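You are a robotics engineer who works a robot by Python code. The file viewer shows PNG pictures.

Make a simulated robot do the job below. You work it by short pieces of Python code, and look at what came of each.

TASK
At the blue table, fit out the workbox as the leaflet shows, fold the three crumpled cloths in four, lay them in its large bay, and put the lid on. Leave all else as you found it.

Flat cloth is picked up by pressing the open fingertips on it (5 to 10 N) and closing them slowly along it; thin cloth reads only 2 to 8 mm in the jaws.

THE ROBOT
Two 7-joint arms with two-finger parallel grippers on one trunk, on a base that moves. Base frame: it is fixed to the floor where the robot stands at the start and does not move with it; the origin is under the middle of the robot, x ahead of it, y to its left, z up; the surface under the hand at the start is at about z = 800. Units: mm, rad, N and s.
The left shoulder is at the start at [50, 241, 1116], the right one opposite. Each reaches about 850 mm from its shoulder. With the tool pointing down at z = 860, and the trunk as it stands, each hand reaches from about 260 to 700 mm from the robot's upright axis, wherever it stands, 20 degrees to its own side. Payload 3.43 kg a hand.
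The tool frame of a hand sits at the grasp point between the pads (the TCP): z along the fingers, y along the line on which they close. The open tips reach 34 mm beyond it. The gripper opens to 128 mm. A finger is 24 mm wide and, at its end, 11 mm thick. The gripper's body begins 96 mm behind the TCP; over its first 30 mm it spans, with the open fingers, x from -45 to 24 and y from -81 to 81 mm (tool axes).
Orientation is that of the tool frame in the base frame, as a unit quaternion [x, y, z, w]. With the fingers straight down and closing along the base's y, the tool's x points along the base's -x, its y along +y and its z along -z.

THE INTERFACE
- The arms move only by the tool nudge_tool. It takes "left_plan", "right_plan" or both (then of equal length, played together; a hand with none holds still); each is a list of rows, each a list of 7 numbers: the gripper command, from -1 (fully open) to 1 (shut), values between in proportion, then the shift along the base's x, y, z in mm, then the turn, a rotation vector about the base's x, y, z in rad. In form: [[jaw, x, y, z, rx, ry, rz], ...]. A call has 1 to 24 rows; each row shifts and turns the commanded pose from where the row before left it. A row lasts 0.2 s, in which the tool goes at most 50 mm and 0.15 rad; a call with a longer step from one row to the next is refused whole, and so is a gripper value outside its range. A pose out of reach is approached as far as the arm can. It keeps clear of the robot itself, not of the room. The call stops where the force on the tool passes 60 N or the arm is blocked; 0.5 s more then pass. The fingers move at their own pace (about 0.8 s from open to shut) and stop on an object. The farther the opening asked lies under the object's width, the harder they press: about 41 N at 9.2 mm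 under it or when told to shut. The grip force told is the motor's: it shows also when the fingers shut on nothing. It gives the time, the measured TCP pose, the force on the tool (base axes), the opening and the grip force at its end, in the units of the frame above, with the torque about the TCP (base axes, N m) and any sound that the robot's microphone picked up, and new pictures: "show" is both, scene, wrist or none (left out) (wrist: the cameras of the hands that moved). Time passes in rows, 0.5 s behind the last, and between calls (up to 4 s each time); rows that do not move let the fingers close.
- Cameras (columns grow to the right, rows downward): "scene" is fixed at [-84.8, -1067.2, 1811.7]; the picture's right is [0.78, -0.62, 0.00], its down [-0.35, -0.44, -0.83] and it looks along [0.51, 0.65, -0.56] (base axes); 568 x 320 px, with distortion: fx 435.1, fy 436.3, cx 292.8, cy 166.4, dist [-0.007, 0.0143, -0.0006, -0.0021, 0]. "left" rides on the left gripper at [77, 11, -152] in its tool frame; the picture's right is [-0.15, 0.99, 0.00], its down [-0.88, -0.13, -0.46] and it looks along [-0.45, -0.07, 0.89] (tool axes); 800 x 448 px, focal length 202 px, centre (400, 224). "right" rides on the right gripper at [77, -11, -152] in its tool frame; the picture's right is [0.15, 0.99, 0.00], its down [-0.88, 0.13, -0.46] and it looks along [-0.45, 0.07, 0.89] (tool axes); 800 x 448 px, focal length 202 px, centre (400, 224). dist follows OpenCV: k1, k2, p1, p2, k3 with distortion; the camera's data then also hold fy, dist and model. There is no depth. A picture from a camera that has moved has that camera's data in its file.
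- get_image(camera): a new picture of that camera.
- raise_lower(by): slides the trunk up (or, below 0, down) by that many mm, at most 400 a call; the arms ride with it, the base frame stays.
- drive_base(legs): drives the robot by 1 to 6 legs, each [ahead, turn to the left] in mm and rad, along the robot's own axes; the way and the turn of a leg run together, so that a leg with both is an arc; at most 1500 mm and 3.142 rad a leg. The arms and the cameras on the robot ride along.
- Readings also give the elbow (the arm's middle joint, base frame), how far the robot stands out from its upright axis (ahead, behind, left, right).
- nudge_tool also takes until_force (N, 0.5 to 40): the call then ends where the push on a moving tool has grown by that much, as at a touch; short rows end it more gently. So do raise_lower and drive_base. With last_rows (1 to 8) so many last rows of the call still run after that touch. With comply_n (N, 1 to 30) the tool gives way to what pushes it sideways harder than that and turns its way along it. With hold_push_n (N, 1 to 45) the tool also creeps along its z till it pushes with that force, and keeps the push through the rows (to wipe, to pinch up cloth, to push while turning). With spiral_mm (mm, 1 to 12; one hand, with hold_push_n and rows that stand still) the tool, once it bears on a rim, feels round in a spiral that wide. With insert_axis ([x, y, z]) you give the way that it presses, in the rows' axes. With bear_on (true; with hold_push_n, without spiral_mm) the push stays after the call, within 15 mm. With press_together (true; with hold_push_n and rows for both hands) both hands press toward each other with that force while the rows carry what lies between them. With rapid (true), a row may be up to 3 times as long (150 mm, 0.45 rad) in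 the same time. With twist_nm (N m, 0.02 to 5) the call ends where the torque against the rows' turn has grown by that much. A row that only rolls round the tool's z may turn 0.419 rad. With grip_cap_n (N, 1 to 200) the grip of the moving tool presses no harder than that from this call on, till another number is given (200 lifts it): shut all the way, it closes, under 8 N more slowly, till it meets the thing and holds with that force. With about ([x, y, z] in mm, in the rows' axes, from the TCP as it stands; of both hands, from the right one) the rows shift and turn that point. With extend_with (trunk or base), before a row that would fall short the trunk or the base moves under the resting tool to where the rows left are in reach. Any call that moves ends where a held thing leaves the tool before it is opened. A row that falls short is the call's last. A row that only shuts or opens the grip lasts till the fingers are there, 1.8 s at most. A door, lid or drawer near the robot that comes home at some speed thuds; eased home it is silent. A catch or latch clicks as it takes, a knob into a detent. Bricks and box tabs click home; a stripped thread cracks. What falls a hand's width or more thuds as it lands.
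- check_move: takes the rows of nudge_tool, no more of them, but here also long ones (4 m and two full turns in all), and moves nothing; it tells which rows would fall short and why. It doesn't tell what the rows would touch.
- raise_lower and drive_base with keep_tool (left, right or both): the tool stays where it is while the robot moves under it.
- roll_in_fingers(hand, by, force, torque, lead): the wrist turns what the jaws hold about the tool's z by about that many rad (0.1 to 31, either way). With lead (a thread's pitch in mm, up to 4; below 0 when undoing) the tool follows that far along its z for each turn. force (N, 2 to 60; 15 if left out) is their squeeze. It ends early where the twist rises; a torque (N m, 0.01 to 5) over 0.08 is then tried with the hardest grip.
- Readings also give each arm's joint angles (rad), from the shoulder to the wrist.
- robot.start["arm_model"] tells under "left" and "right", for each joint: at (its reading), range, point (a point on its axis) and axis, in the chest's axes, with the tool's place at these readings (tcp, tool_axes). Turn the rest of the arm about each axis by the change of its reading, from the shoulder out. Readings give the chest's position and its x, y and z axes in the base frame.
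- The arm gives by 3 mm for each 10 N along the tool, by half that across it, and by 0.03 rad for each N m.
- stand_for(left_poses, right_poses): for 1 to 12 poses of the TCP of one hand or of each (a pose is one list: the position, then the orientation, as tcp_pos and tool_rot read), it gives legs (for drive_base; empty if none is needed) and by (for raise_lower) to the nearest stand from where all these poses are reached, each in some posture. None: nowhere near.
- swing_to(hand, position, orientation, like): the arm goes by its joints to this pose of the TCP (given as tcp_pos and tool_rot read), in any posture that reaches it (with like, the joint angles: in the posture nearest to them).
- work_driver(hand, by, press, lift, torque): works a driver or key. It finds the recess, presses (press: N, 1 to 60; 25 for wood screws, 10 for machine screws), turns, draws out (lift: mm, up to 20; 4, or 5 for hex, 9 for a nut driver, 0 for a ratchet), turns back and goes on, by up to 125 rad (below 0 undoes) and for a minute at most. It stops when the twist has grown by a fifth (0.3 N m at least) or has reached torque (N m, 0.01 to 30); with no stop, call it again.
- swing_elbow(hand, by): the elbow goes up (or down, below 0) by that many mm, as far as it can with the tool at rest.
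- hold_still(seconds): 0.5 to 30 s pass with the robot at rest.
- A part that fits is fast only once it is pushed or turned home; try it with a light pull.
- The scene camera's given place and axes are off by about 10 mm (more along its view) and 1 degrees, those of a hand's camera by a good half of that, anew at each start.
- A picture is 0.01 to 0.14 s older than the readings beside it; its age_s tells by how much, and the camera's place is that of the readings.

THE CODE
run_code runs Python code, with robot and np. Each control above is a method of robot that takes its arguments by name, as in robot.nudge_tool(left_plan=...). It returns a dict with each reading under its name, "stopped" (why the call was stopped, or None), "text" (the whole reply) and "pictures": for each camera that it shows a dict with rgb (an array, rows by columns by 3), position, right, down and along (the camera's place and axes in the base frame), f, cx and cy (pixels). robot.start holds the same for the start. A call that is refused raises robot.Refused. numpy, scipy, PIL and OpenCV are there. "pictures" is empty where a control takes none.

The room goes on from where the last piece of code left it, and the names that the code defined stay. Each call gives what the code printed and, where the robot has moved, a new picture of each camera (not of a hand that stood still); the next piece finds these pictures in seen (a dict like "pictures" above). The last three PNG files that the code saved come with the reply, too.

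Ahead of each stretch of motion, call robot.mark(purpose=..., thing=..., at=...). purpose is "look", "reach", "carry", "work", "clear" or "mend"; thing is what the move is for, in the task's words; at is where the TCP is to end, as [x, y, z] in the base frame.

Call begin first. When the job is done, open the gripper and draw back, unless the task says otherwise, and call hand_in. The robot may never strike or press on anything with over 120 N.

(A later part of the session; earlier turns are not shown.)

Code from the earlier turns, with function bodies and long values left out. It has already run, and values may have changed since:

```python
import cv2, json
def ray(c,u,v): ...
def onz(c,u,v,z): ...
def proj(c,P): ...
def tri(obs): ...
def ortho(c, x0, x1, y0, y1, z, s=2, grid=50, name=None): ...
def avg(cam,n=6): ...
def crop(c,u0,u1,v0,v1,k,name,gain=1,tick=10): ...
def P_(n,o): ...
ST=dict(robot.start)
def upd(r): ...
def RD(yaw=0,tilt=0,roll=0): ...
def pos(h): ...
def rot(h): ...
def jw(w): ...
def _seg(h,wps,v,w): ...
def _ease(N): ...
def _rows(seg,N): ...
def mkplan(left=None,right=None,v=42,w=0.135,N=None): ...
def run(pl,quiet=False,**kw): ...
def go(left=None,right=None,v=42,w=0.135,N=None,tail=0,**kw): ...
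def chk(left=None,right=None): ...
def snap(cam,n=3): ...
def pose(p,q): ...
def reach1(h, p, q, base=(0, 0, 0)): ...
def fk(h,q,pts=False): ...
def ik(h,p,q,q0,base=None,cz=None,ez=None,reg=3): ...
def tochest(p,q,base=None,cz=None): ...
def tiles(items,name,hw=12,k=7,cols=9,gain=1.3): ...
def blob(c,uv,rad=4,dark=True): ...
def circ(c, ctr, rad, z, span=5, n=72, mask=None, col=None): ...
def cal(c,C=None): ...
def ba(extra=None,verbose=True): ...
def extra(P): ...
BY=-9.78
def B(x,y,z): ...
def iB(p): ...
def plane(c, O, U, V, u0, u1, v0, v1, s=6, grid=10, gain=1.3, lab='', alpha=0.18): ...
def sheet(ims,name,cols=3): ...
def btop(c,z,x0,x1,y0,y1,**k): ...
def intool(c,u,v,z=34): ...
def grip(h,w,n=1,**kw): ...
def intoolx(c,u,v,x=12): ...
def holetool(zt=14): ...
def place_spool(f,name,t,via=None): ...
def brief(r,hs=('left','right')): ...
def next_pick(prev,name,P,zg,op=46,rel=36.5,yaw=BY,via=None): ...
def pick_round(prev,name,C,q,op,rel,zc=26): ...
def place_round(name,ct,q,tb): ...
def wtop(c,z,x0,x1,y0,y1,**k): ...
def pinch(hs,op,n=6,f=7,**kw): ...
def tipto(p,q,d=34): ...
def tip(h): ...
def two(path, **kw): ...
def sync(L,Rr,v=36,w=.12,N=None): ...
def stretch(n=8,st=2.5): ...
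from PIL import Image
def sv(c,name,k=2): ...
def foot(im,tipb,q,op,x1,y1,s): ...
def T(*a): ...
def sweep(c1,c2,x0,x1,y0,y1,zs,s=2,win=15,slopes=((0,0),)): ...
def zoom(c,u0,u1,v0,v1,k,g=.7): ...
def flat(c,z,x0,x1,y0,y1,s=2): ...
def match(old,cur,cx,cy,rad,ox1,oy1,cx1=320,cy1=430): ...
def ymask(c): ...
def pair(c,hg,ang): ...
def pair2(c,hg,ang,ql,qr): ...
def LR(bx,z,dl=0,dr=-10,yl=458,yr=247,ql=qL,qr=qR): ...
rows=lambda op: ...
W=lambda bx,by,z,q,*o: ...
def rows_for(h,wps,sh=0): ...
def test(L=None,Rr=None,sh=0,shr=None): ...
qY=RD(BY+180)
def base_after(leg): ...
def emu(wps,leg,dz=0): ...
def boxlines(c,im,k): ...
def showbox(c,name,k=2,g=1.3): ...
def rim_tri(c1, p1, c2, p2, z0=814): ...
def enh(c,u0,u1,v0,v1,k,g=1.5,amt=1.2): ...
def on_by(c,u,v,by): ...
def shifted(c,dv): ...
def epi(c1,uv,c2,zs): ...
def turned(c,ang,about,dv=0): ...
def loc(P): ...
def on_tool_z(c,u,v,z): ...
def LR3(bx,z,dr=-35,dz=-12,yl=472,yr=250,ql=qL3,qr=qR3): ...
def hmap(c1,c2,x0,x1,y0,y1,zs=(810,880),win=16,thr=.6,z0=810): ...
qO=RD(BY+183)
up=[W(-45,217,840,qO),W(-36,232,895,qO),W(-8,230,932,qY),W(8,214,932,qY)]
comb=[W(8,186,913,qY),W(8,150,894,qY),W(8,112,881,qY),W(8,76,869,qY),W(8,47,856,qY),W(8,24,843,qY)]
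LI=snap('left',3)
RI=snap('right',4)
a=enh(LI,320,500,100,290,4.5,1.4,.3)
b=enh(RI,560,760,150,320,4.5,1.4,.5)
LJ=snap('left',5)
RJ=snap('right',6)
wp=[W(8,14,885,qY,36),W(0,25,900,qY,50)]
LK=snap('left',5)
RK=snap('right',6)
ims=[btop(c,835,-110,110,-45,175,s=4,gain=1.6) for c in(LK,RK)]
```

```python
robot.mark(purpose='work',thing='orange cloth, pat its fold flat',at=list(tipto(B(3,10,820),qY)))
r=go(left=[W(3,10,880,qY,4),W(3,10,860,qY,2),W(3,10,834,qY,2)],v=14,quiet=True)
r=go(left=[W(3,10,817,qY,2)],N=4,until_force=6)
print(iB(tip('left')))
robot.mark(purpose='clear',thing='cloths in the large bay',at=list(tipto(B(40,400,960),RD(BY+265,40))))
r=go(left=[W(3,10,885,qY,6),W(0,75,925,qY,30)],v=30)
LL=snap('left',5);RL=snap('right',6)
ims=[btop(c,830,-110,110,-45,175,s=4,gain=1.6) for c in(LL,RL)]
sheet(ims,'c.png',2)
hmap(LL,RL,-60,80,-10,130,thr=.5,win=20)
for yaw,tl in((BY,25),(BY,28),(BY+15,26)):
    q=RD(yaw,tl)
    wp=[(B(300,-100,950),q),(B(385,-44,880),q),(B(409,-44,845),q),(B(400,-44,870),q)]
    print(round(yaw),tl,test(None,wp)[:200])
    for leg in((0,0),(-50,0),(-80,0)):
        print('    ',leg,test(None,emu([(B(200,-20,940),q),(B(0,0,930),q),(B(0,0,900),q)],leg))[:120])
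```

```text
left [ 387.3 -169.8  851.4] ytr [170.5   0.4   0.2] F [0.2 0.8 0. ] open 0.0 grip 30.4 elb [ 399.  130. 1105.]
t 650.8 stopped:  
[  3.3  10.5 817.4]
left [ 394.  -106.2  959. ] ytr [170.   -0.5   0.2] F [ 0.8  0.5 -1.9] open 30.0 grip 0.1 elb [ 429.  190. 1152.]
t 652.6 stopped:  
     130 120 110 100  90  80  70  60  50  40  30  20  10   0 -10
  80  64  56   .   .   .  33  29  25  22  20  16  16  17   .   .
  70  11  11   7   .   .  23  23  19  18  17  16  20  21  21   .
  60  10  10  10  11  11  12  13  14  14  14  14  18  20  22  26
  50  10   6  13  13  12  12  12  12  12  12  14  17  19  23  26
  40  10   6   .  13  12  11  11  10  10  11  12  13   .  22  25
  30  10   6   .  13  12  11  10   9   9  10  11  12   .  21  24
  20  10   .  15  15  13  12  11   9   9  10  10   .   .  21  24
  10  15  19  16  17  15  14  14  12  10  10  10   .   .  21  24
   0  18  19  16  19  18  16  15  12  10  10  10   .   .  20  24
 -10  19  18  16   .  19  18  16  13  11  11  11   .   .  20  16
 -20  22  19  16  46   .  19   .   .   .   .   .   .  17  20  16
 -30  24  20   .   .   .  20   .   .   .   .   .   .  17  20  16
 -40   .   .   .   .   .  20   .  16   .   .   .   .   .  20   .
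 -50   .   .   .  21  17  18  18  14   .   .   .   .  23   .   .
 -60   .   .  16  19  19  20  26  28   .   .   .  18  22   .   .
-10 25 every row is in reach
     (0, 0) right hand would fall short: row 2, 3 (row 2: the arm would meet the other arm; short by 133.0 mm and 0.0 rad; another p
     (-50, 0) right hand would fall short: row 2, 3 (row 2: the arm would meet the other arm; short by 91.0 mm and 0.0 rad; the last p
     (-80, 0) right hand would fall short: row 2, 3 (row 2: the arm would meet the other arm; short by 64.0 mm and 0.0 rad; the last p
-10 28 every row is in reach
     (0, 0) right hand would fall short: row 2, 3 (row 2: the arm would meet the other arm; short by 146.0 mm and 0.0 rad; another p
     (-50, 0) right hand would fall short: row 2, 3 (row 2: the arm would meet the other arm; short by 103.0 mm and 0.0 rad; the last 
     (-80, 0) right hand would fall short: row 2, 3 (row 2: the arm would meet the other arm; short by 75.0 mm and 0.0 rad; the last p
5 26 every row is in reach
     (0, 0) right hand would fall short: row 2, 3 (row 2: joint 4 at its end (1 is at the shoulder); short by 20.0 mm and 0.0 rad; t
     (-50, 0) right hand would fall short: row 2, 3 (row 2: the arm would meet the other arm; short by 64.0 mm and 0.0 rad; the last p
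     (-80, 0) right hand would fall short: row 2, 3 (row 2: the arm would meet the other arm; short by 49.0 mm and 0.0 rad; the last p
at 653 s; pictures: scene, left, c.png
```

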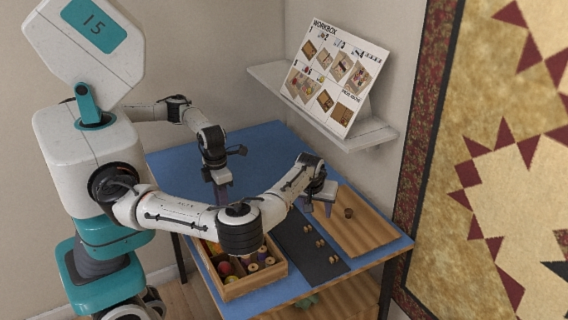

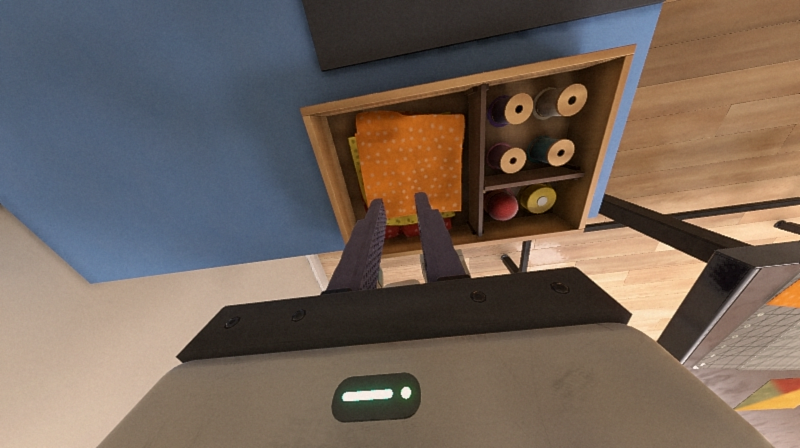

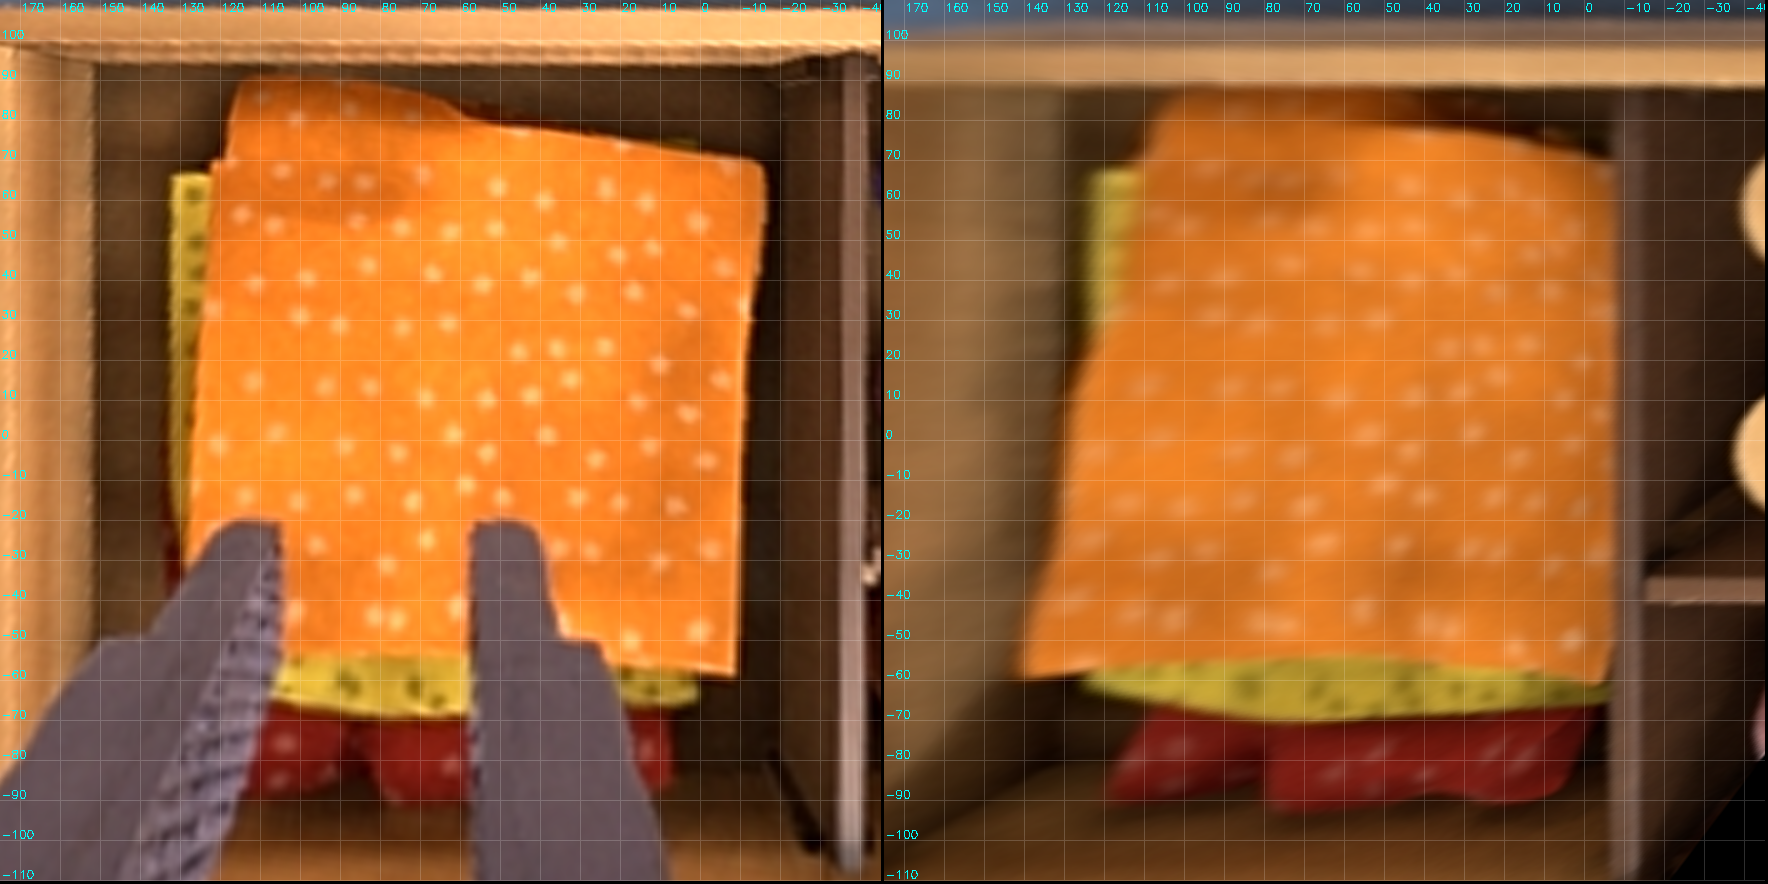

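```python
cs=snap('scene',4); cr=snap('right',3); cl=snap('left',3)
Image.fromarray(cv2.resize(np.clip(cs['rgb'],0,255).astype(np.uint8),None,fx=3,fy=3,interpolation=cv2.INTER_CUBIC)).save('s.png')
showbox(cr,'r.png')
showbox(cl,'l.png')
print(iB(pos('left')),iB(pos('right')))
```

```text
[ -0.6  74.4 959. ] [ 219.4 -130.5  996. ]
at 653 s; pictures: s.png, r.png, l.png
```

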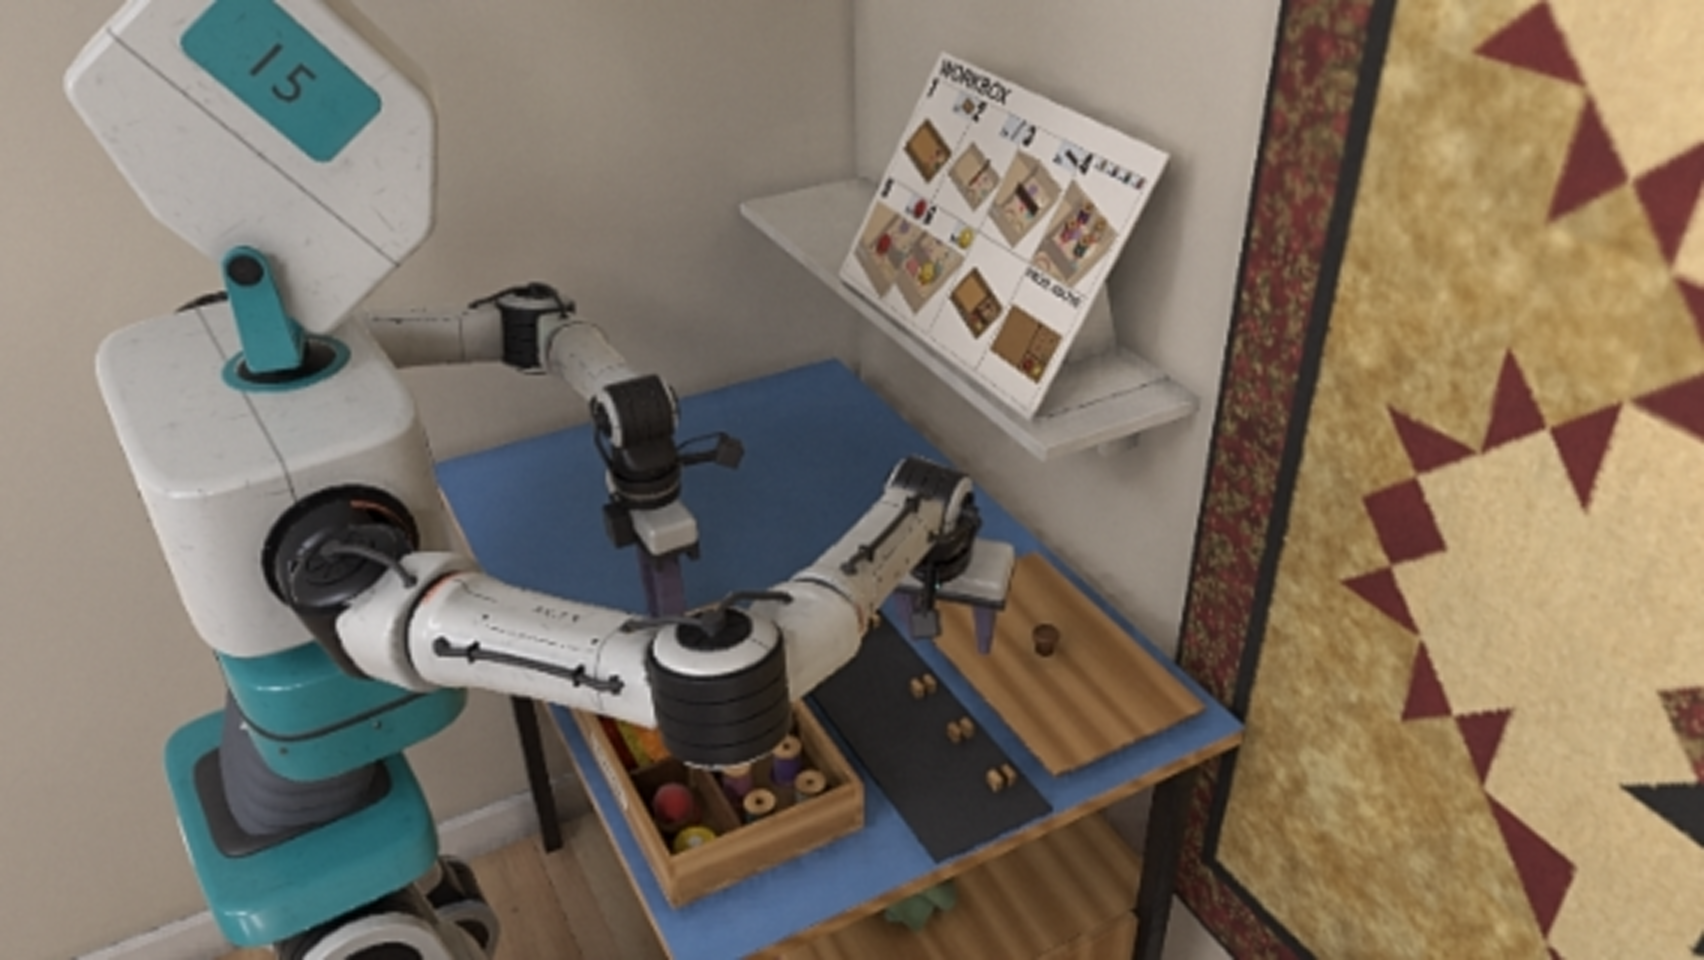

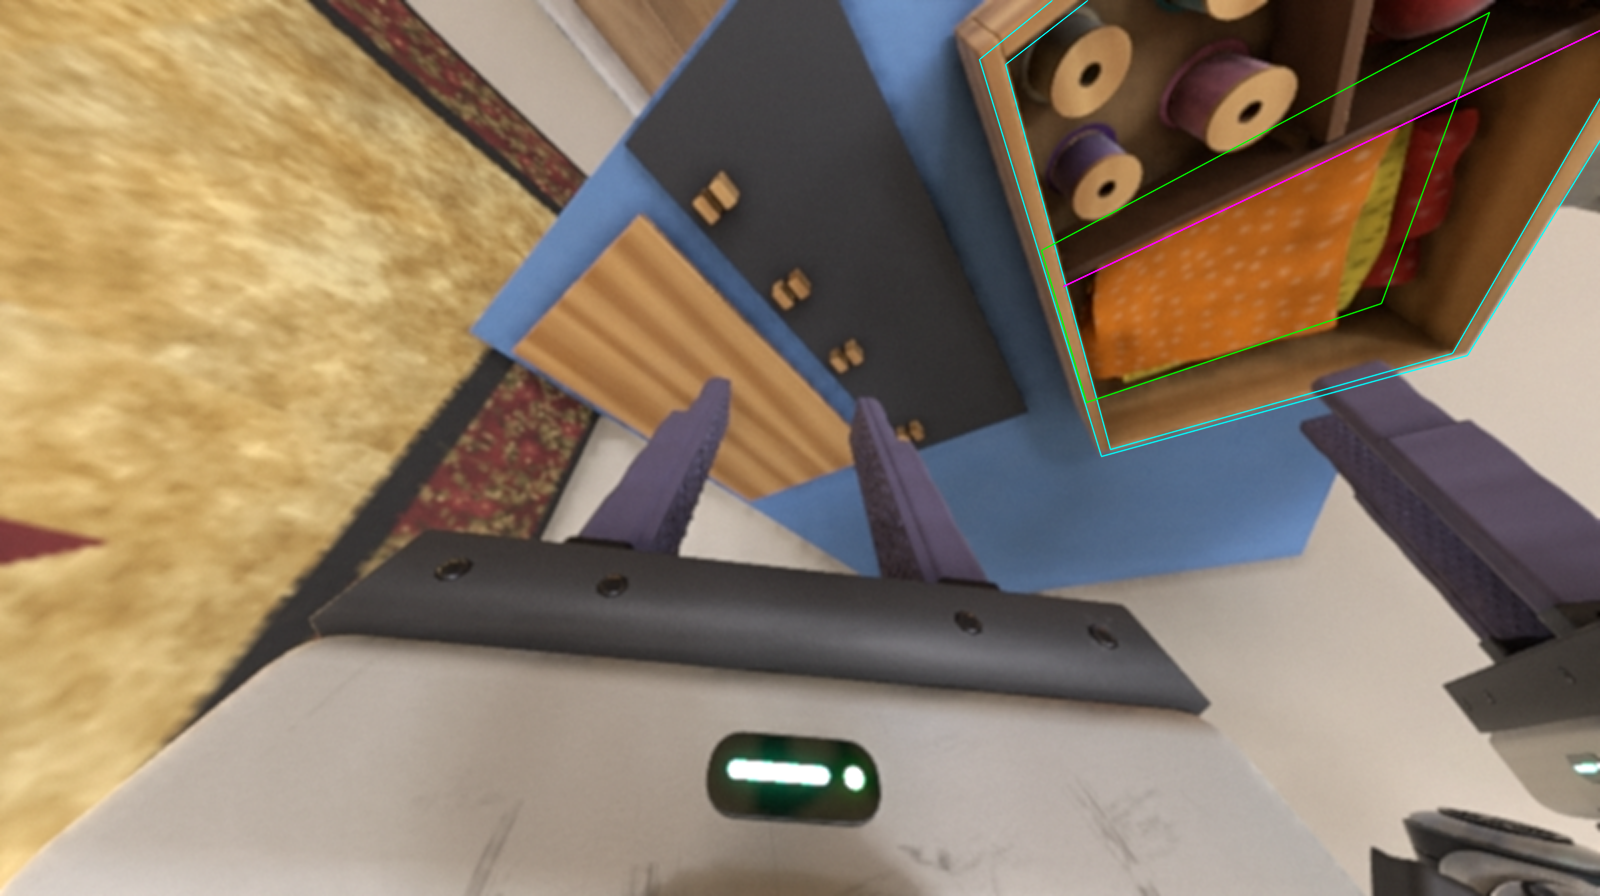

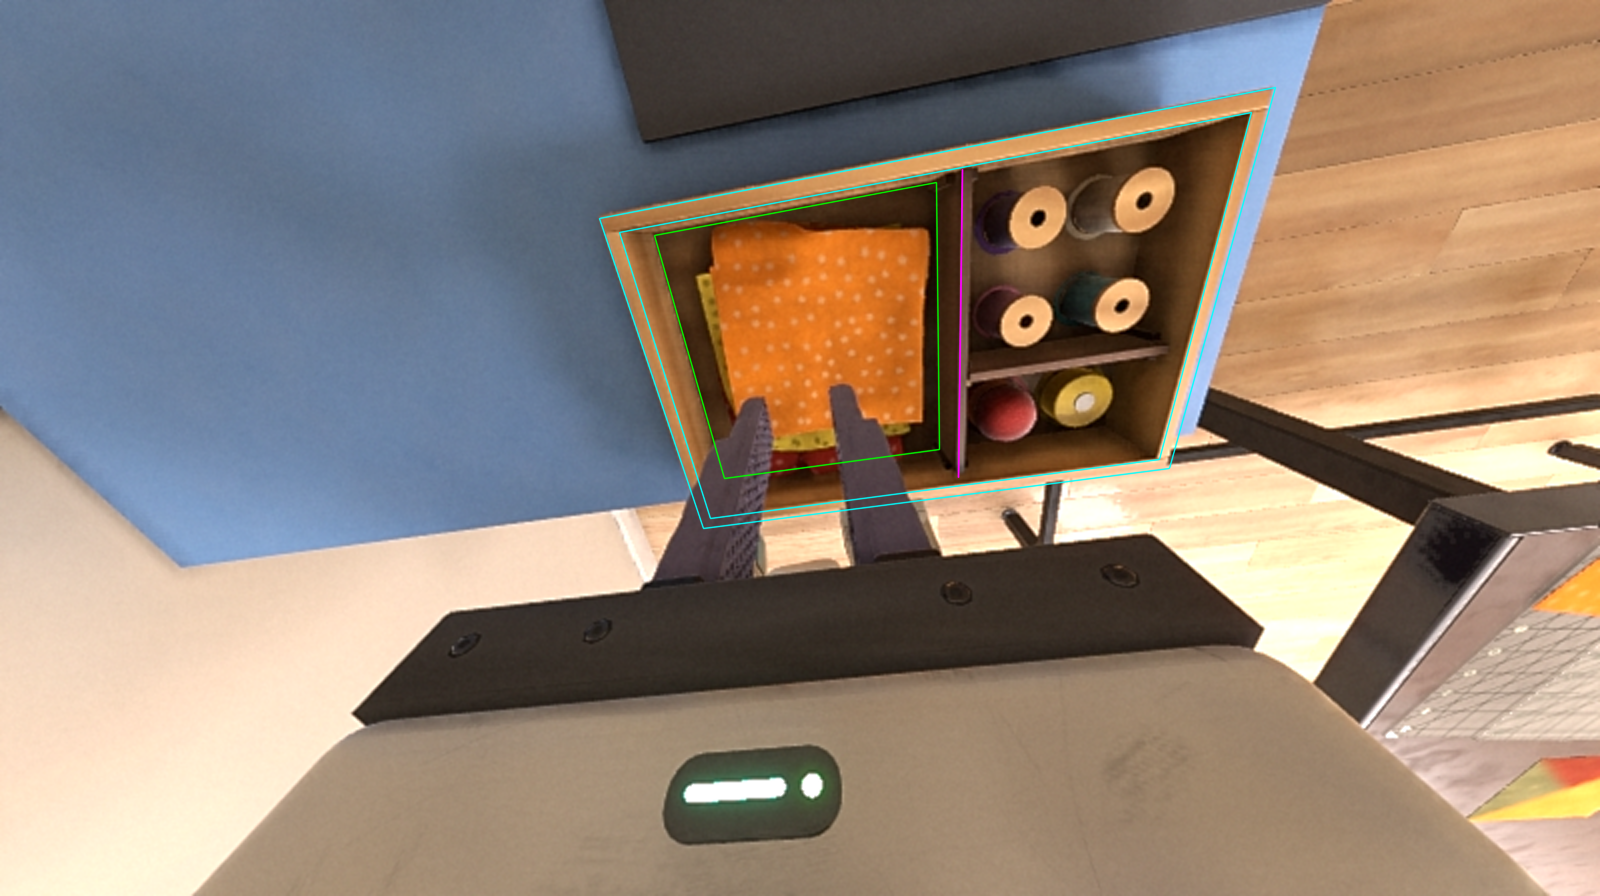

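```python
qW=RD(BY+262,35)
Lw=[W(5,170,935,RD(BY+195,5)),W(20,335,930,qW,60)]
print(test(Lw,None))
qL=RD(BY,25)
print(test(None,[W(385,-44.5,872,qL,60),W(409,-44.5,821,qL)]))
print(robot.start['arm_model']['right'])
print(ST.keys() if hasattr(ST,'keys') else ST)
sheet([enh(cr,440,620,0,140,6,1.3,0.5)],'a.png',1)
```

```text
every row is in reach
every row is in reach
{'at': [-0.29287, 1.99107, 0.28728, 2.11918, 1.90468, -1.34024, 0.63006], 'range': [[-1.15192, 2.96706], [-0.40143, 2.56563], [-2.56563, 2.56563], [0.03491, 2.51327], [-2.86234, 2.86234], [-2.00713, 2.00713], [-3.00197, 3.00197]], 'point': [[50.0, -176.8, 0.0], [50.0, -241.2, 0.0], [61.0, -326.1, 36.3], [106.4, -521.9, 120.5], [194.2, -481.1, 104.9], [354.5, -363.9, 58.3], [354.5, -363.8, 3.3]], 'axis': [[0.0, -1.0, 0.0], [-0.9574, 0.0, 0.2887], [0.1178, -0.913, 0.3906], [-0.0186, 0.3912, 0.9201], [0.7859, 0.5746, -0.2285], [0.59, -0.8074, -0.001], [-0.0006, 0.0008, -1.0]], 'slides': [False, False, False, False, False, False, False], 'tcp': [354.4, -363.7, -177.7], 'tool_axes': [[-1.0, -0.0009, 0.0006], [-0.0009, 1.0, 0.0008], [-0.0006, 0.0008, -1.0]]}
dict_keys(['stopped', 'text', 'time', 'left_tcp_pos', 'left_tool_rot', 'left_force', 'left_wrist_torque', 'left_opening', 'left_gripper_force', 'left_joint angles', 'left_elbow', 'right_tcp_pos', 'right_tool_rot', 'right_force', 'right_wrist_torque', 'right_opening', 'right_gripper_force', 'right_joint angles', 'right_elbow', 'trunk travel left (down, up)', 'robot x, y, heading', 'stands out', 'chest position', 'chest axes', 'pictures', 'arm_model', "left joints allow a turn about the tool's z of", "right joints allow a turn about the tool's z of", 'left_mean force', 'right_mean force', 'stopped in row 16 (right hand)', 'stopped in row 10 (right hand)', 'stopped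 in row 9 (right hand)', 'stopped in row 3 (left hand)', 'stopped in row 4 (left hand)', 'stopped in row 5 (right hand)', 'stopped in row 5 (left hand)', 'left hand out of reach, approached as far as the arm can'])
at 653 s; pictures: scene, a.png
```

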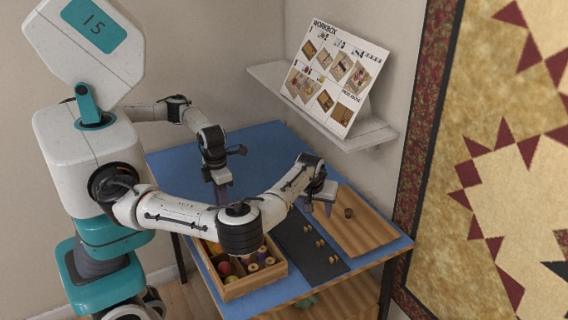

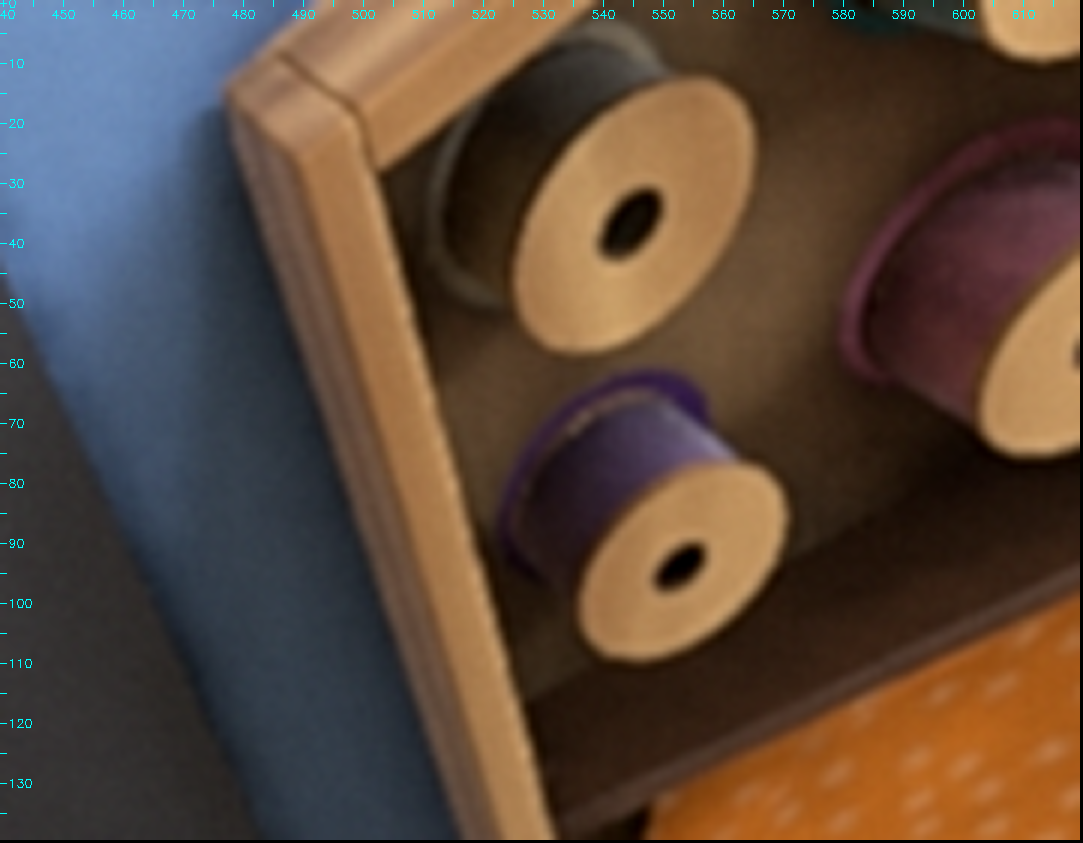

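```python
robot.mark(purpose='clear',thing='cloths in the large bay',at=[float(x) for x in Lw[-1][0]])
r=go(left=Lw)
print(ST['trunk travel left (down, up)'],ST['chest position'])
cl=snap('left',3); showbox(cl,'l.png')
cr=snap('right',3)
```

```text
left [465.5 165.5 958.5] ytr [-107.7   35.1   -0.3] F [-0.9  0.4  0.3] open 60.1 grip 0.0 elb [ 286.  498. 1140.]
t 655.8 stopped:  
[-379.0, 22.0] [57.2, 3.6, 1208.4]
at 656 s; pictures: scene, left, l.png
```

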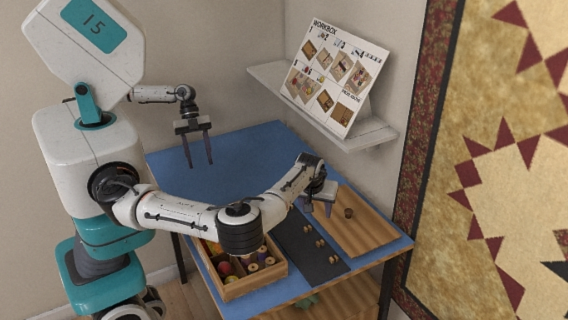

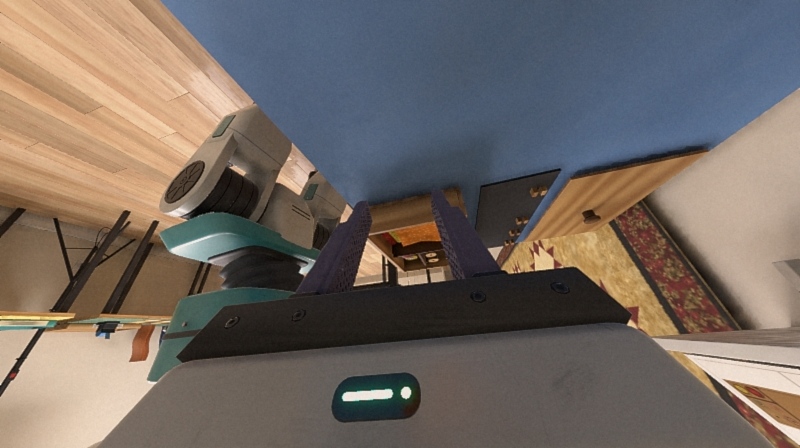

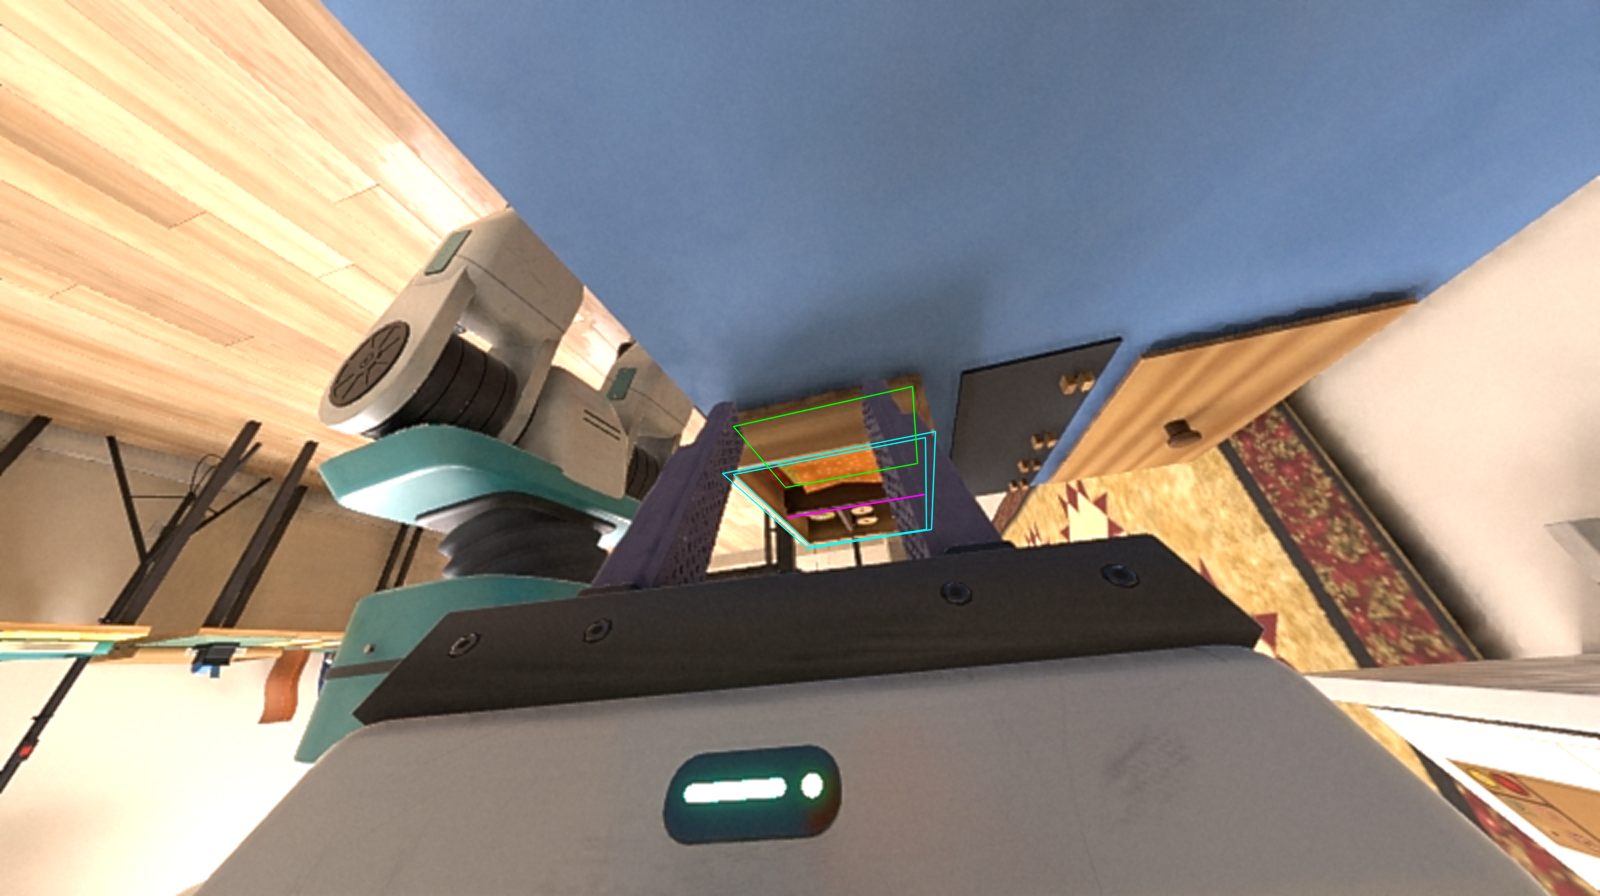

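```python
for yaw,t in [(0,25),(0,20),(0,15),(15,20),(25,22),(-15,22)]:
    q=RD(BY+yaw,t)
    wps=[W(385,-44.5,872,q,60),W(409,-44.5,821,q),W(350,-40,850,q),W(200,-20,910,q),W(100,-10,910,q),W(0,0,905,q),W(0,0,880,q)]
    print(yaw,t,test(None,wps)[:420]);print()
sheet([enh(cl,500,730,130,270,8,1.6,0.5)],'a.png',1)
```

```text
0 25 right hand would fall short: row 6, 7 (row 6: joint 4 at its end (1 is at the shoulder); short by 24.0 mm and 0.0 rad; the last pose is in reach with the trunk moved by -200.0 mm; with extend_with the robot looks for a place from which the rows are in reach)

0 20 right hand would fall short: row 2, 6 (row 2: the arm is stretched; short by 6.0 mm and 0.0 rad; another posture of the arm reaches the last pose; with extend_with the robot looks for a place from which the rows are in reach)

0 15 right hand would fall short: row 2 (row 2: the arm is stretched; short by 42.0 mm and 0.0 rad; another posture of the arm reaches the last pose; with extend_with the robot looks for a place from which the rows are in reach)

15 20 right hand would fall short: row 2, 6, 7 (row 2: the arm is stretched; short by 7.0 mm and 0.0 rad; the last pose is in reach with the trunk moved by -200.0 mm; with extend_with the robot looks for a place from which the rows are in reach)

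25 22 right hand would fall short: row 2, 6, 7 (row 2: the arm is stretched; short by 4.0 mm and 0.0 rad; the last pose is in reach with the trunk moved by -200.0 mm; with extend_with the robot looks for a place from which the rows are in reach)

-15 22 right hand would fall short: row 2 (row 2: the arm is stretched; short by 4.0 mm and 0.0 rad; another posture of the arm reaches the last pose; with extend_with the robot looks for a place from which the rows are in reach)
at 656 s; pictures: scene, a.png
```

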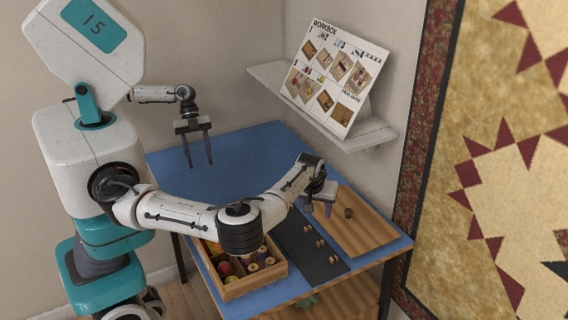

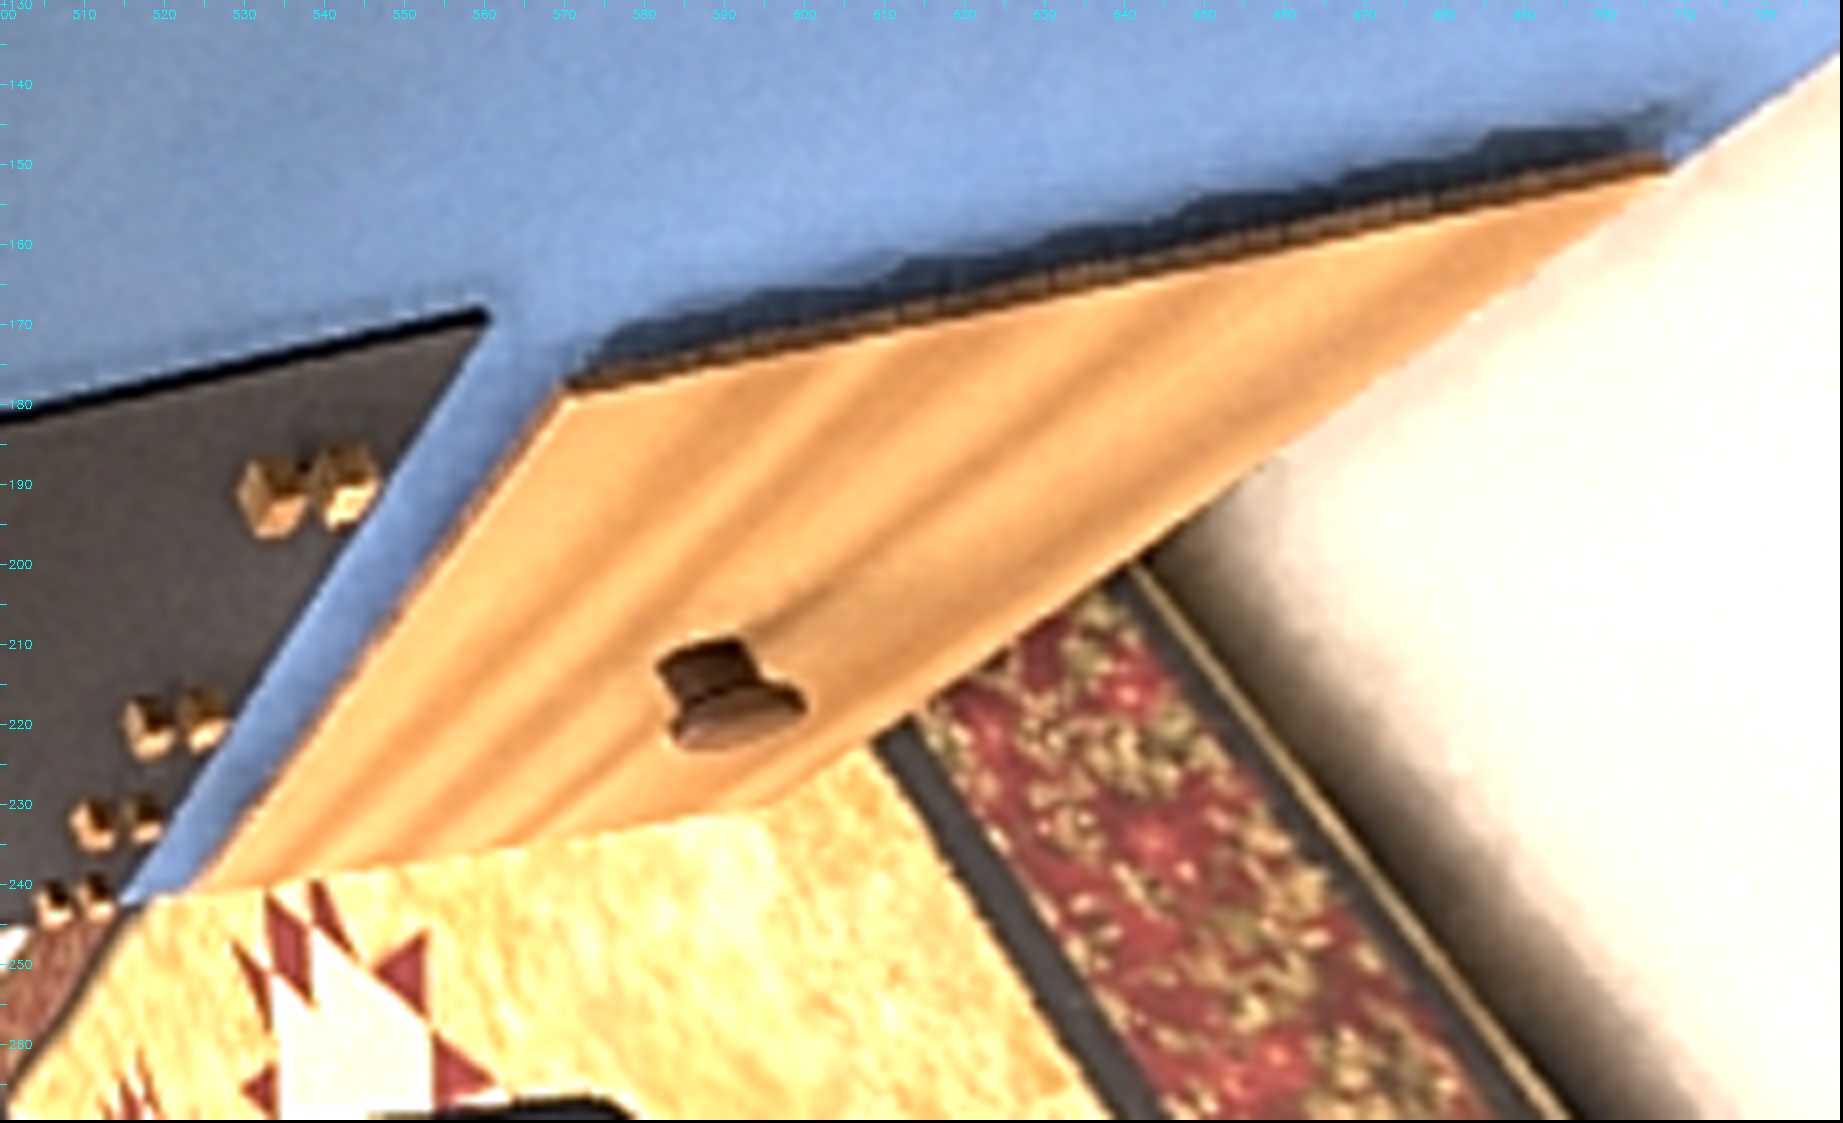

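```python
for yaw,t in [(-15,23),(-15,24),(-15,26),(-20,24),(-20,26),(-25,24),(-25,26),(-30,26)]:
    q=RD(BY+yaw,t)
    wps=[W(385,-44.5,872,q,60),W(412,-44.5,821,q),W(350,-40,850,q),W(200,-20,910,q),W(100,-10,910,q),W(-4,0,900,q),W(-4,0,874,q),W(-4,0,930,q)]
    print(yaw,t,test(None,wps)[:220]);print()
# lid outline from the two hand cameras
def lidlines(c,im,k,cx=408.2,cy=-44.3,z=813,a=0,hx=102.5,hy=165.5,col=(0,255,255)):
    cc=cal(c);ca,sa=np.cos(np.radians(a)),np.sin(np.radians(a))
    pts=[(cx+ca*x-sa*y,cy+sa*x+ca*y,z) for x,y in[(-hx,-hy),(hx,-hy),(hx,hy),(-hx,hy)]]
    uv=proj(cc,np.array([B(*p) for p in pts]));cv2.polylines(im,[np.round((uv+.5)*k).astype(np.int32)],True,col,1,cv2.LINE_AA)
    return im
sheet([btop(cr,813,280,540,-240,150,s=2.4),btop(cl,813,280,540,-240,150,s=2.4)],'a.png',2)
```

```text
-15 23 every row is in reach

-15 24 right hand would fall short: row 8 (row 8: joint 4 at its end (1 is at the shoulder); short by 19.0 mm and 0.0 rad; the last pose is in reach with the trunk moved by -100.0 mm; with extend_with the robot looks for a plac

-15 26 right hand would fall short: row 8 (row 8: joint 4 at its end (1 is at the shoulder); short by 29.0 mm and 0.0 rad; the last pose is in reach with the trunk moved by -150.0 mm; with extend_with the robot looks for a plac

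-20 24 right hand would fall short: row 2 (row 2: the arm is stretched; short by 4.0 mm and 0.0 rad; another posture of the arm reaches the last pose; with extend_with the robot looks for a place from which the rows are in reac

-20 26 every row is in reach

-25 24 right hand would fall short: row 2 (row 2: the arm is stretched; short by 12.0 mm and 0.0 rad; another posture of the arm reaches the last pose; with extend_with the robot looks for a place from which the rows are in rea

-25 26 right hand would fall short: row 2 (row 2: the arm is stretched; short by 3.0 mm and 0.0 rad; another posture of the arm reaches the last pose; with extend_with the robot looks for a place from which the rows are in reac

-30 26 right hand would fall short: row 2 (row 2: the arm is stretched; short by 12.0 mm and 0.0 rad; another posture of the arm reaches the last pose; with extend_with the robot looks for a place from which the rows are in rea
at 656 s; pictures: scene, a.png
```

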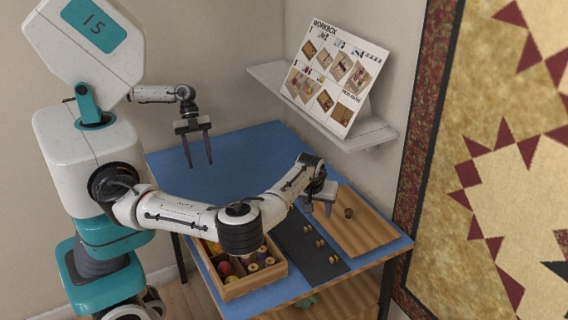

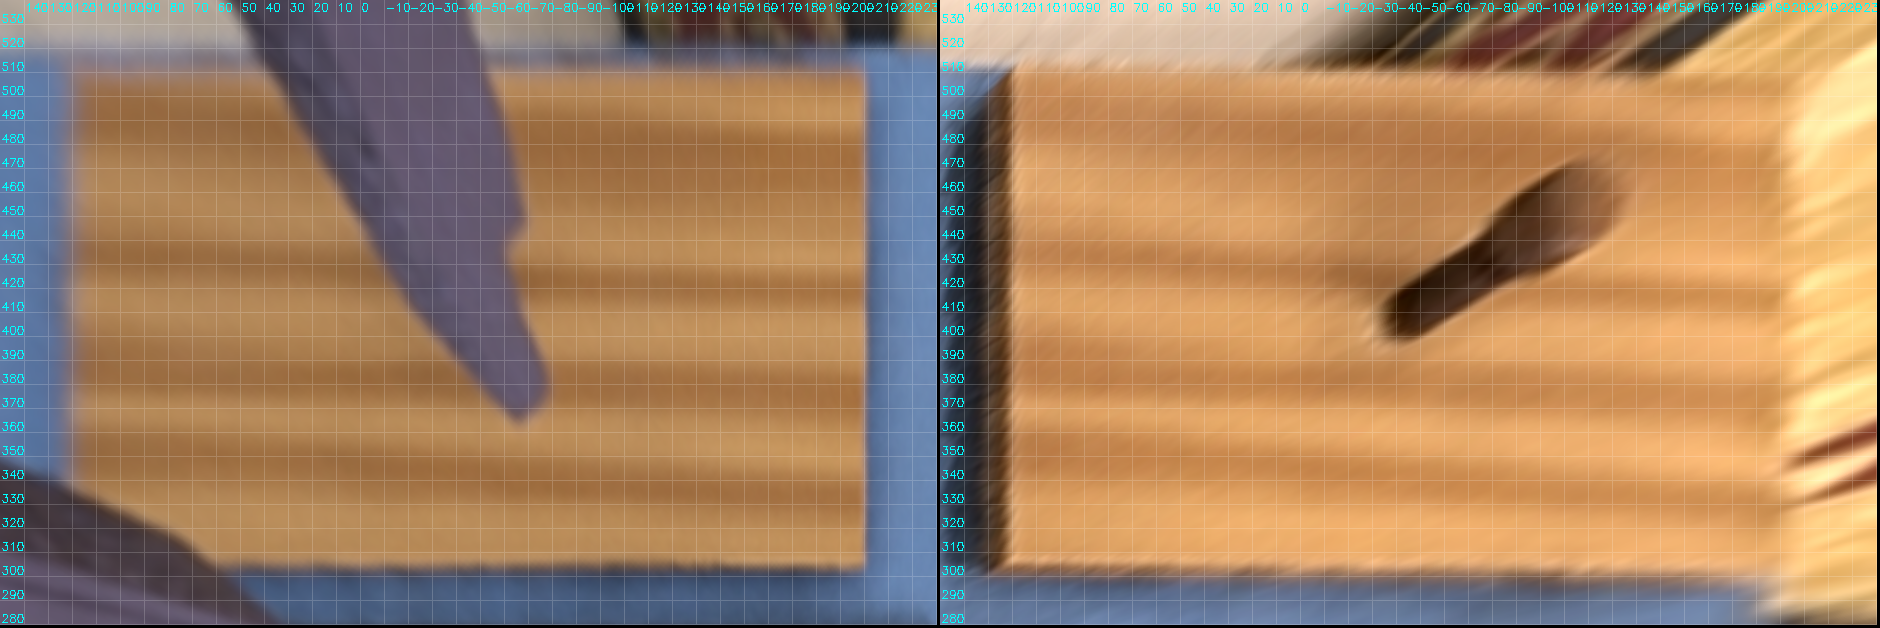

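```python
qL=RD(BY-20,26)
ax=qL.apply([0,0,1])
KN=B(408.7,-44.5,836)
tipg=KN+ax*14
pre=tipto(tipg-ax*52,qL)
print(iB(tipg),test(None,[(pre,qL,62),(tipto(tipg,qL),qL)]))
robot.mark(purpose='reach',thing='lid',at=[float(x) for x in tipto(tipg,qL)])
r=go(left=[(None,None,128)],right=[(pre,qL,62)])
cr1=snap('right',3); cl1=snap('left',3); cs1=snap('scene',4)
def big(c,k=2,g=1.3): return cv2.resize(np.clip(c['rgb']*g,0,255).astype(np.uint8),None,fx=k,fy=k,interpolation=cv2.INTER_CUBIC)
Image.fromarray(lidlines(cr1,big(cr1),2)).save('r.png')
sheet([btop(cr1,813,280,540,-240,150,s=4)],'a.png',1)
```

```text
[414.5 -46.6 823.4] every row is in reach
left [465.4 165.4 958.5] ytr [-107.7   35.2   -0.2] F [-0.7  0.7  0.1] open 128.0 grip 0.0 elb [ 286.  498. 1139.]
right [ 750.3 -276.6  900.3] ytr [-29.7  25.7   0. ] F [ 0.8 -1.   0.6] open 63.0 grip 0.1 elb [ 387. -319. 1194.]
t 658.4 stopped:
at 658 s; pictures: scene, right, left, r.png, a.png
```

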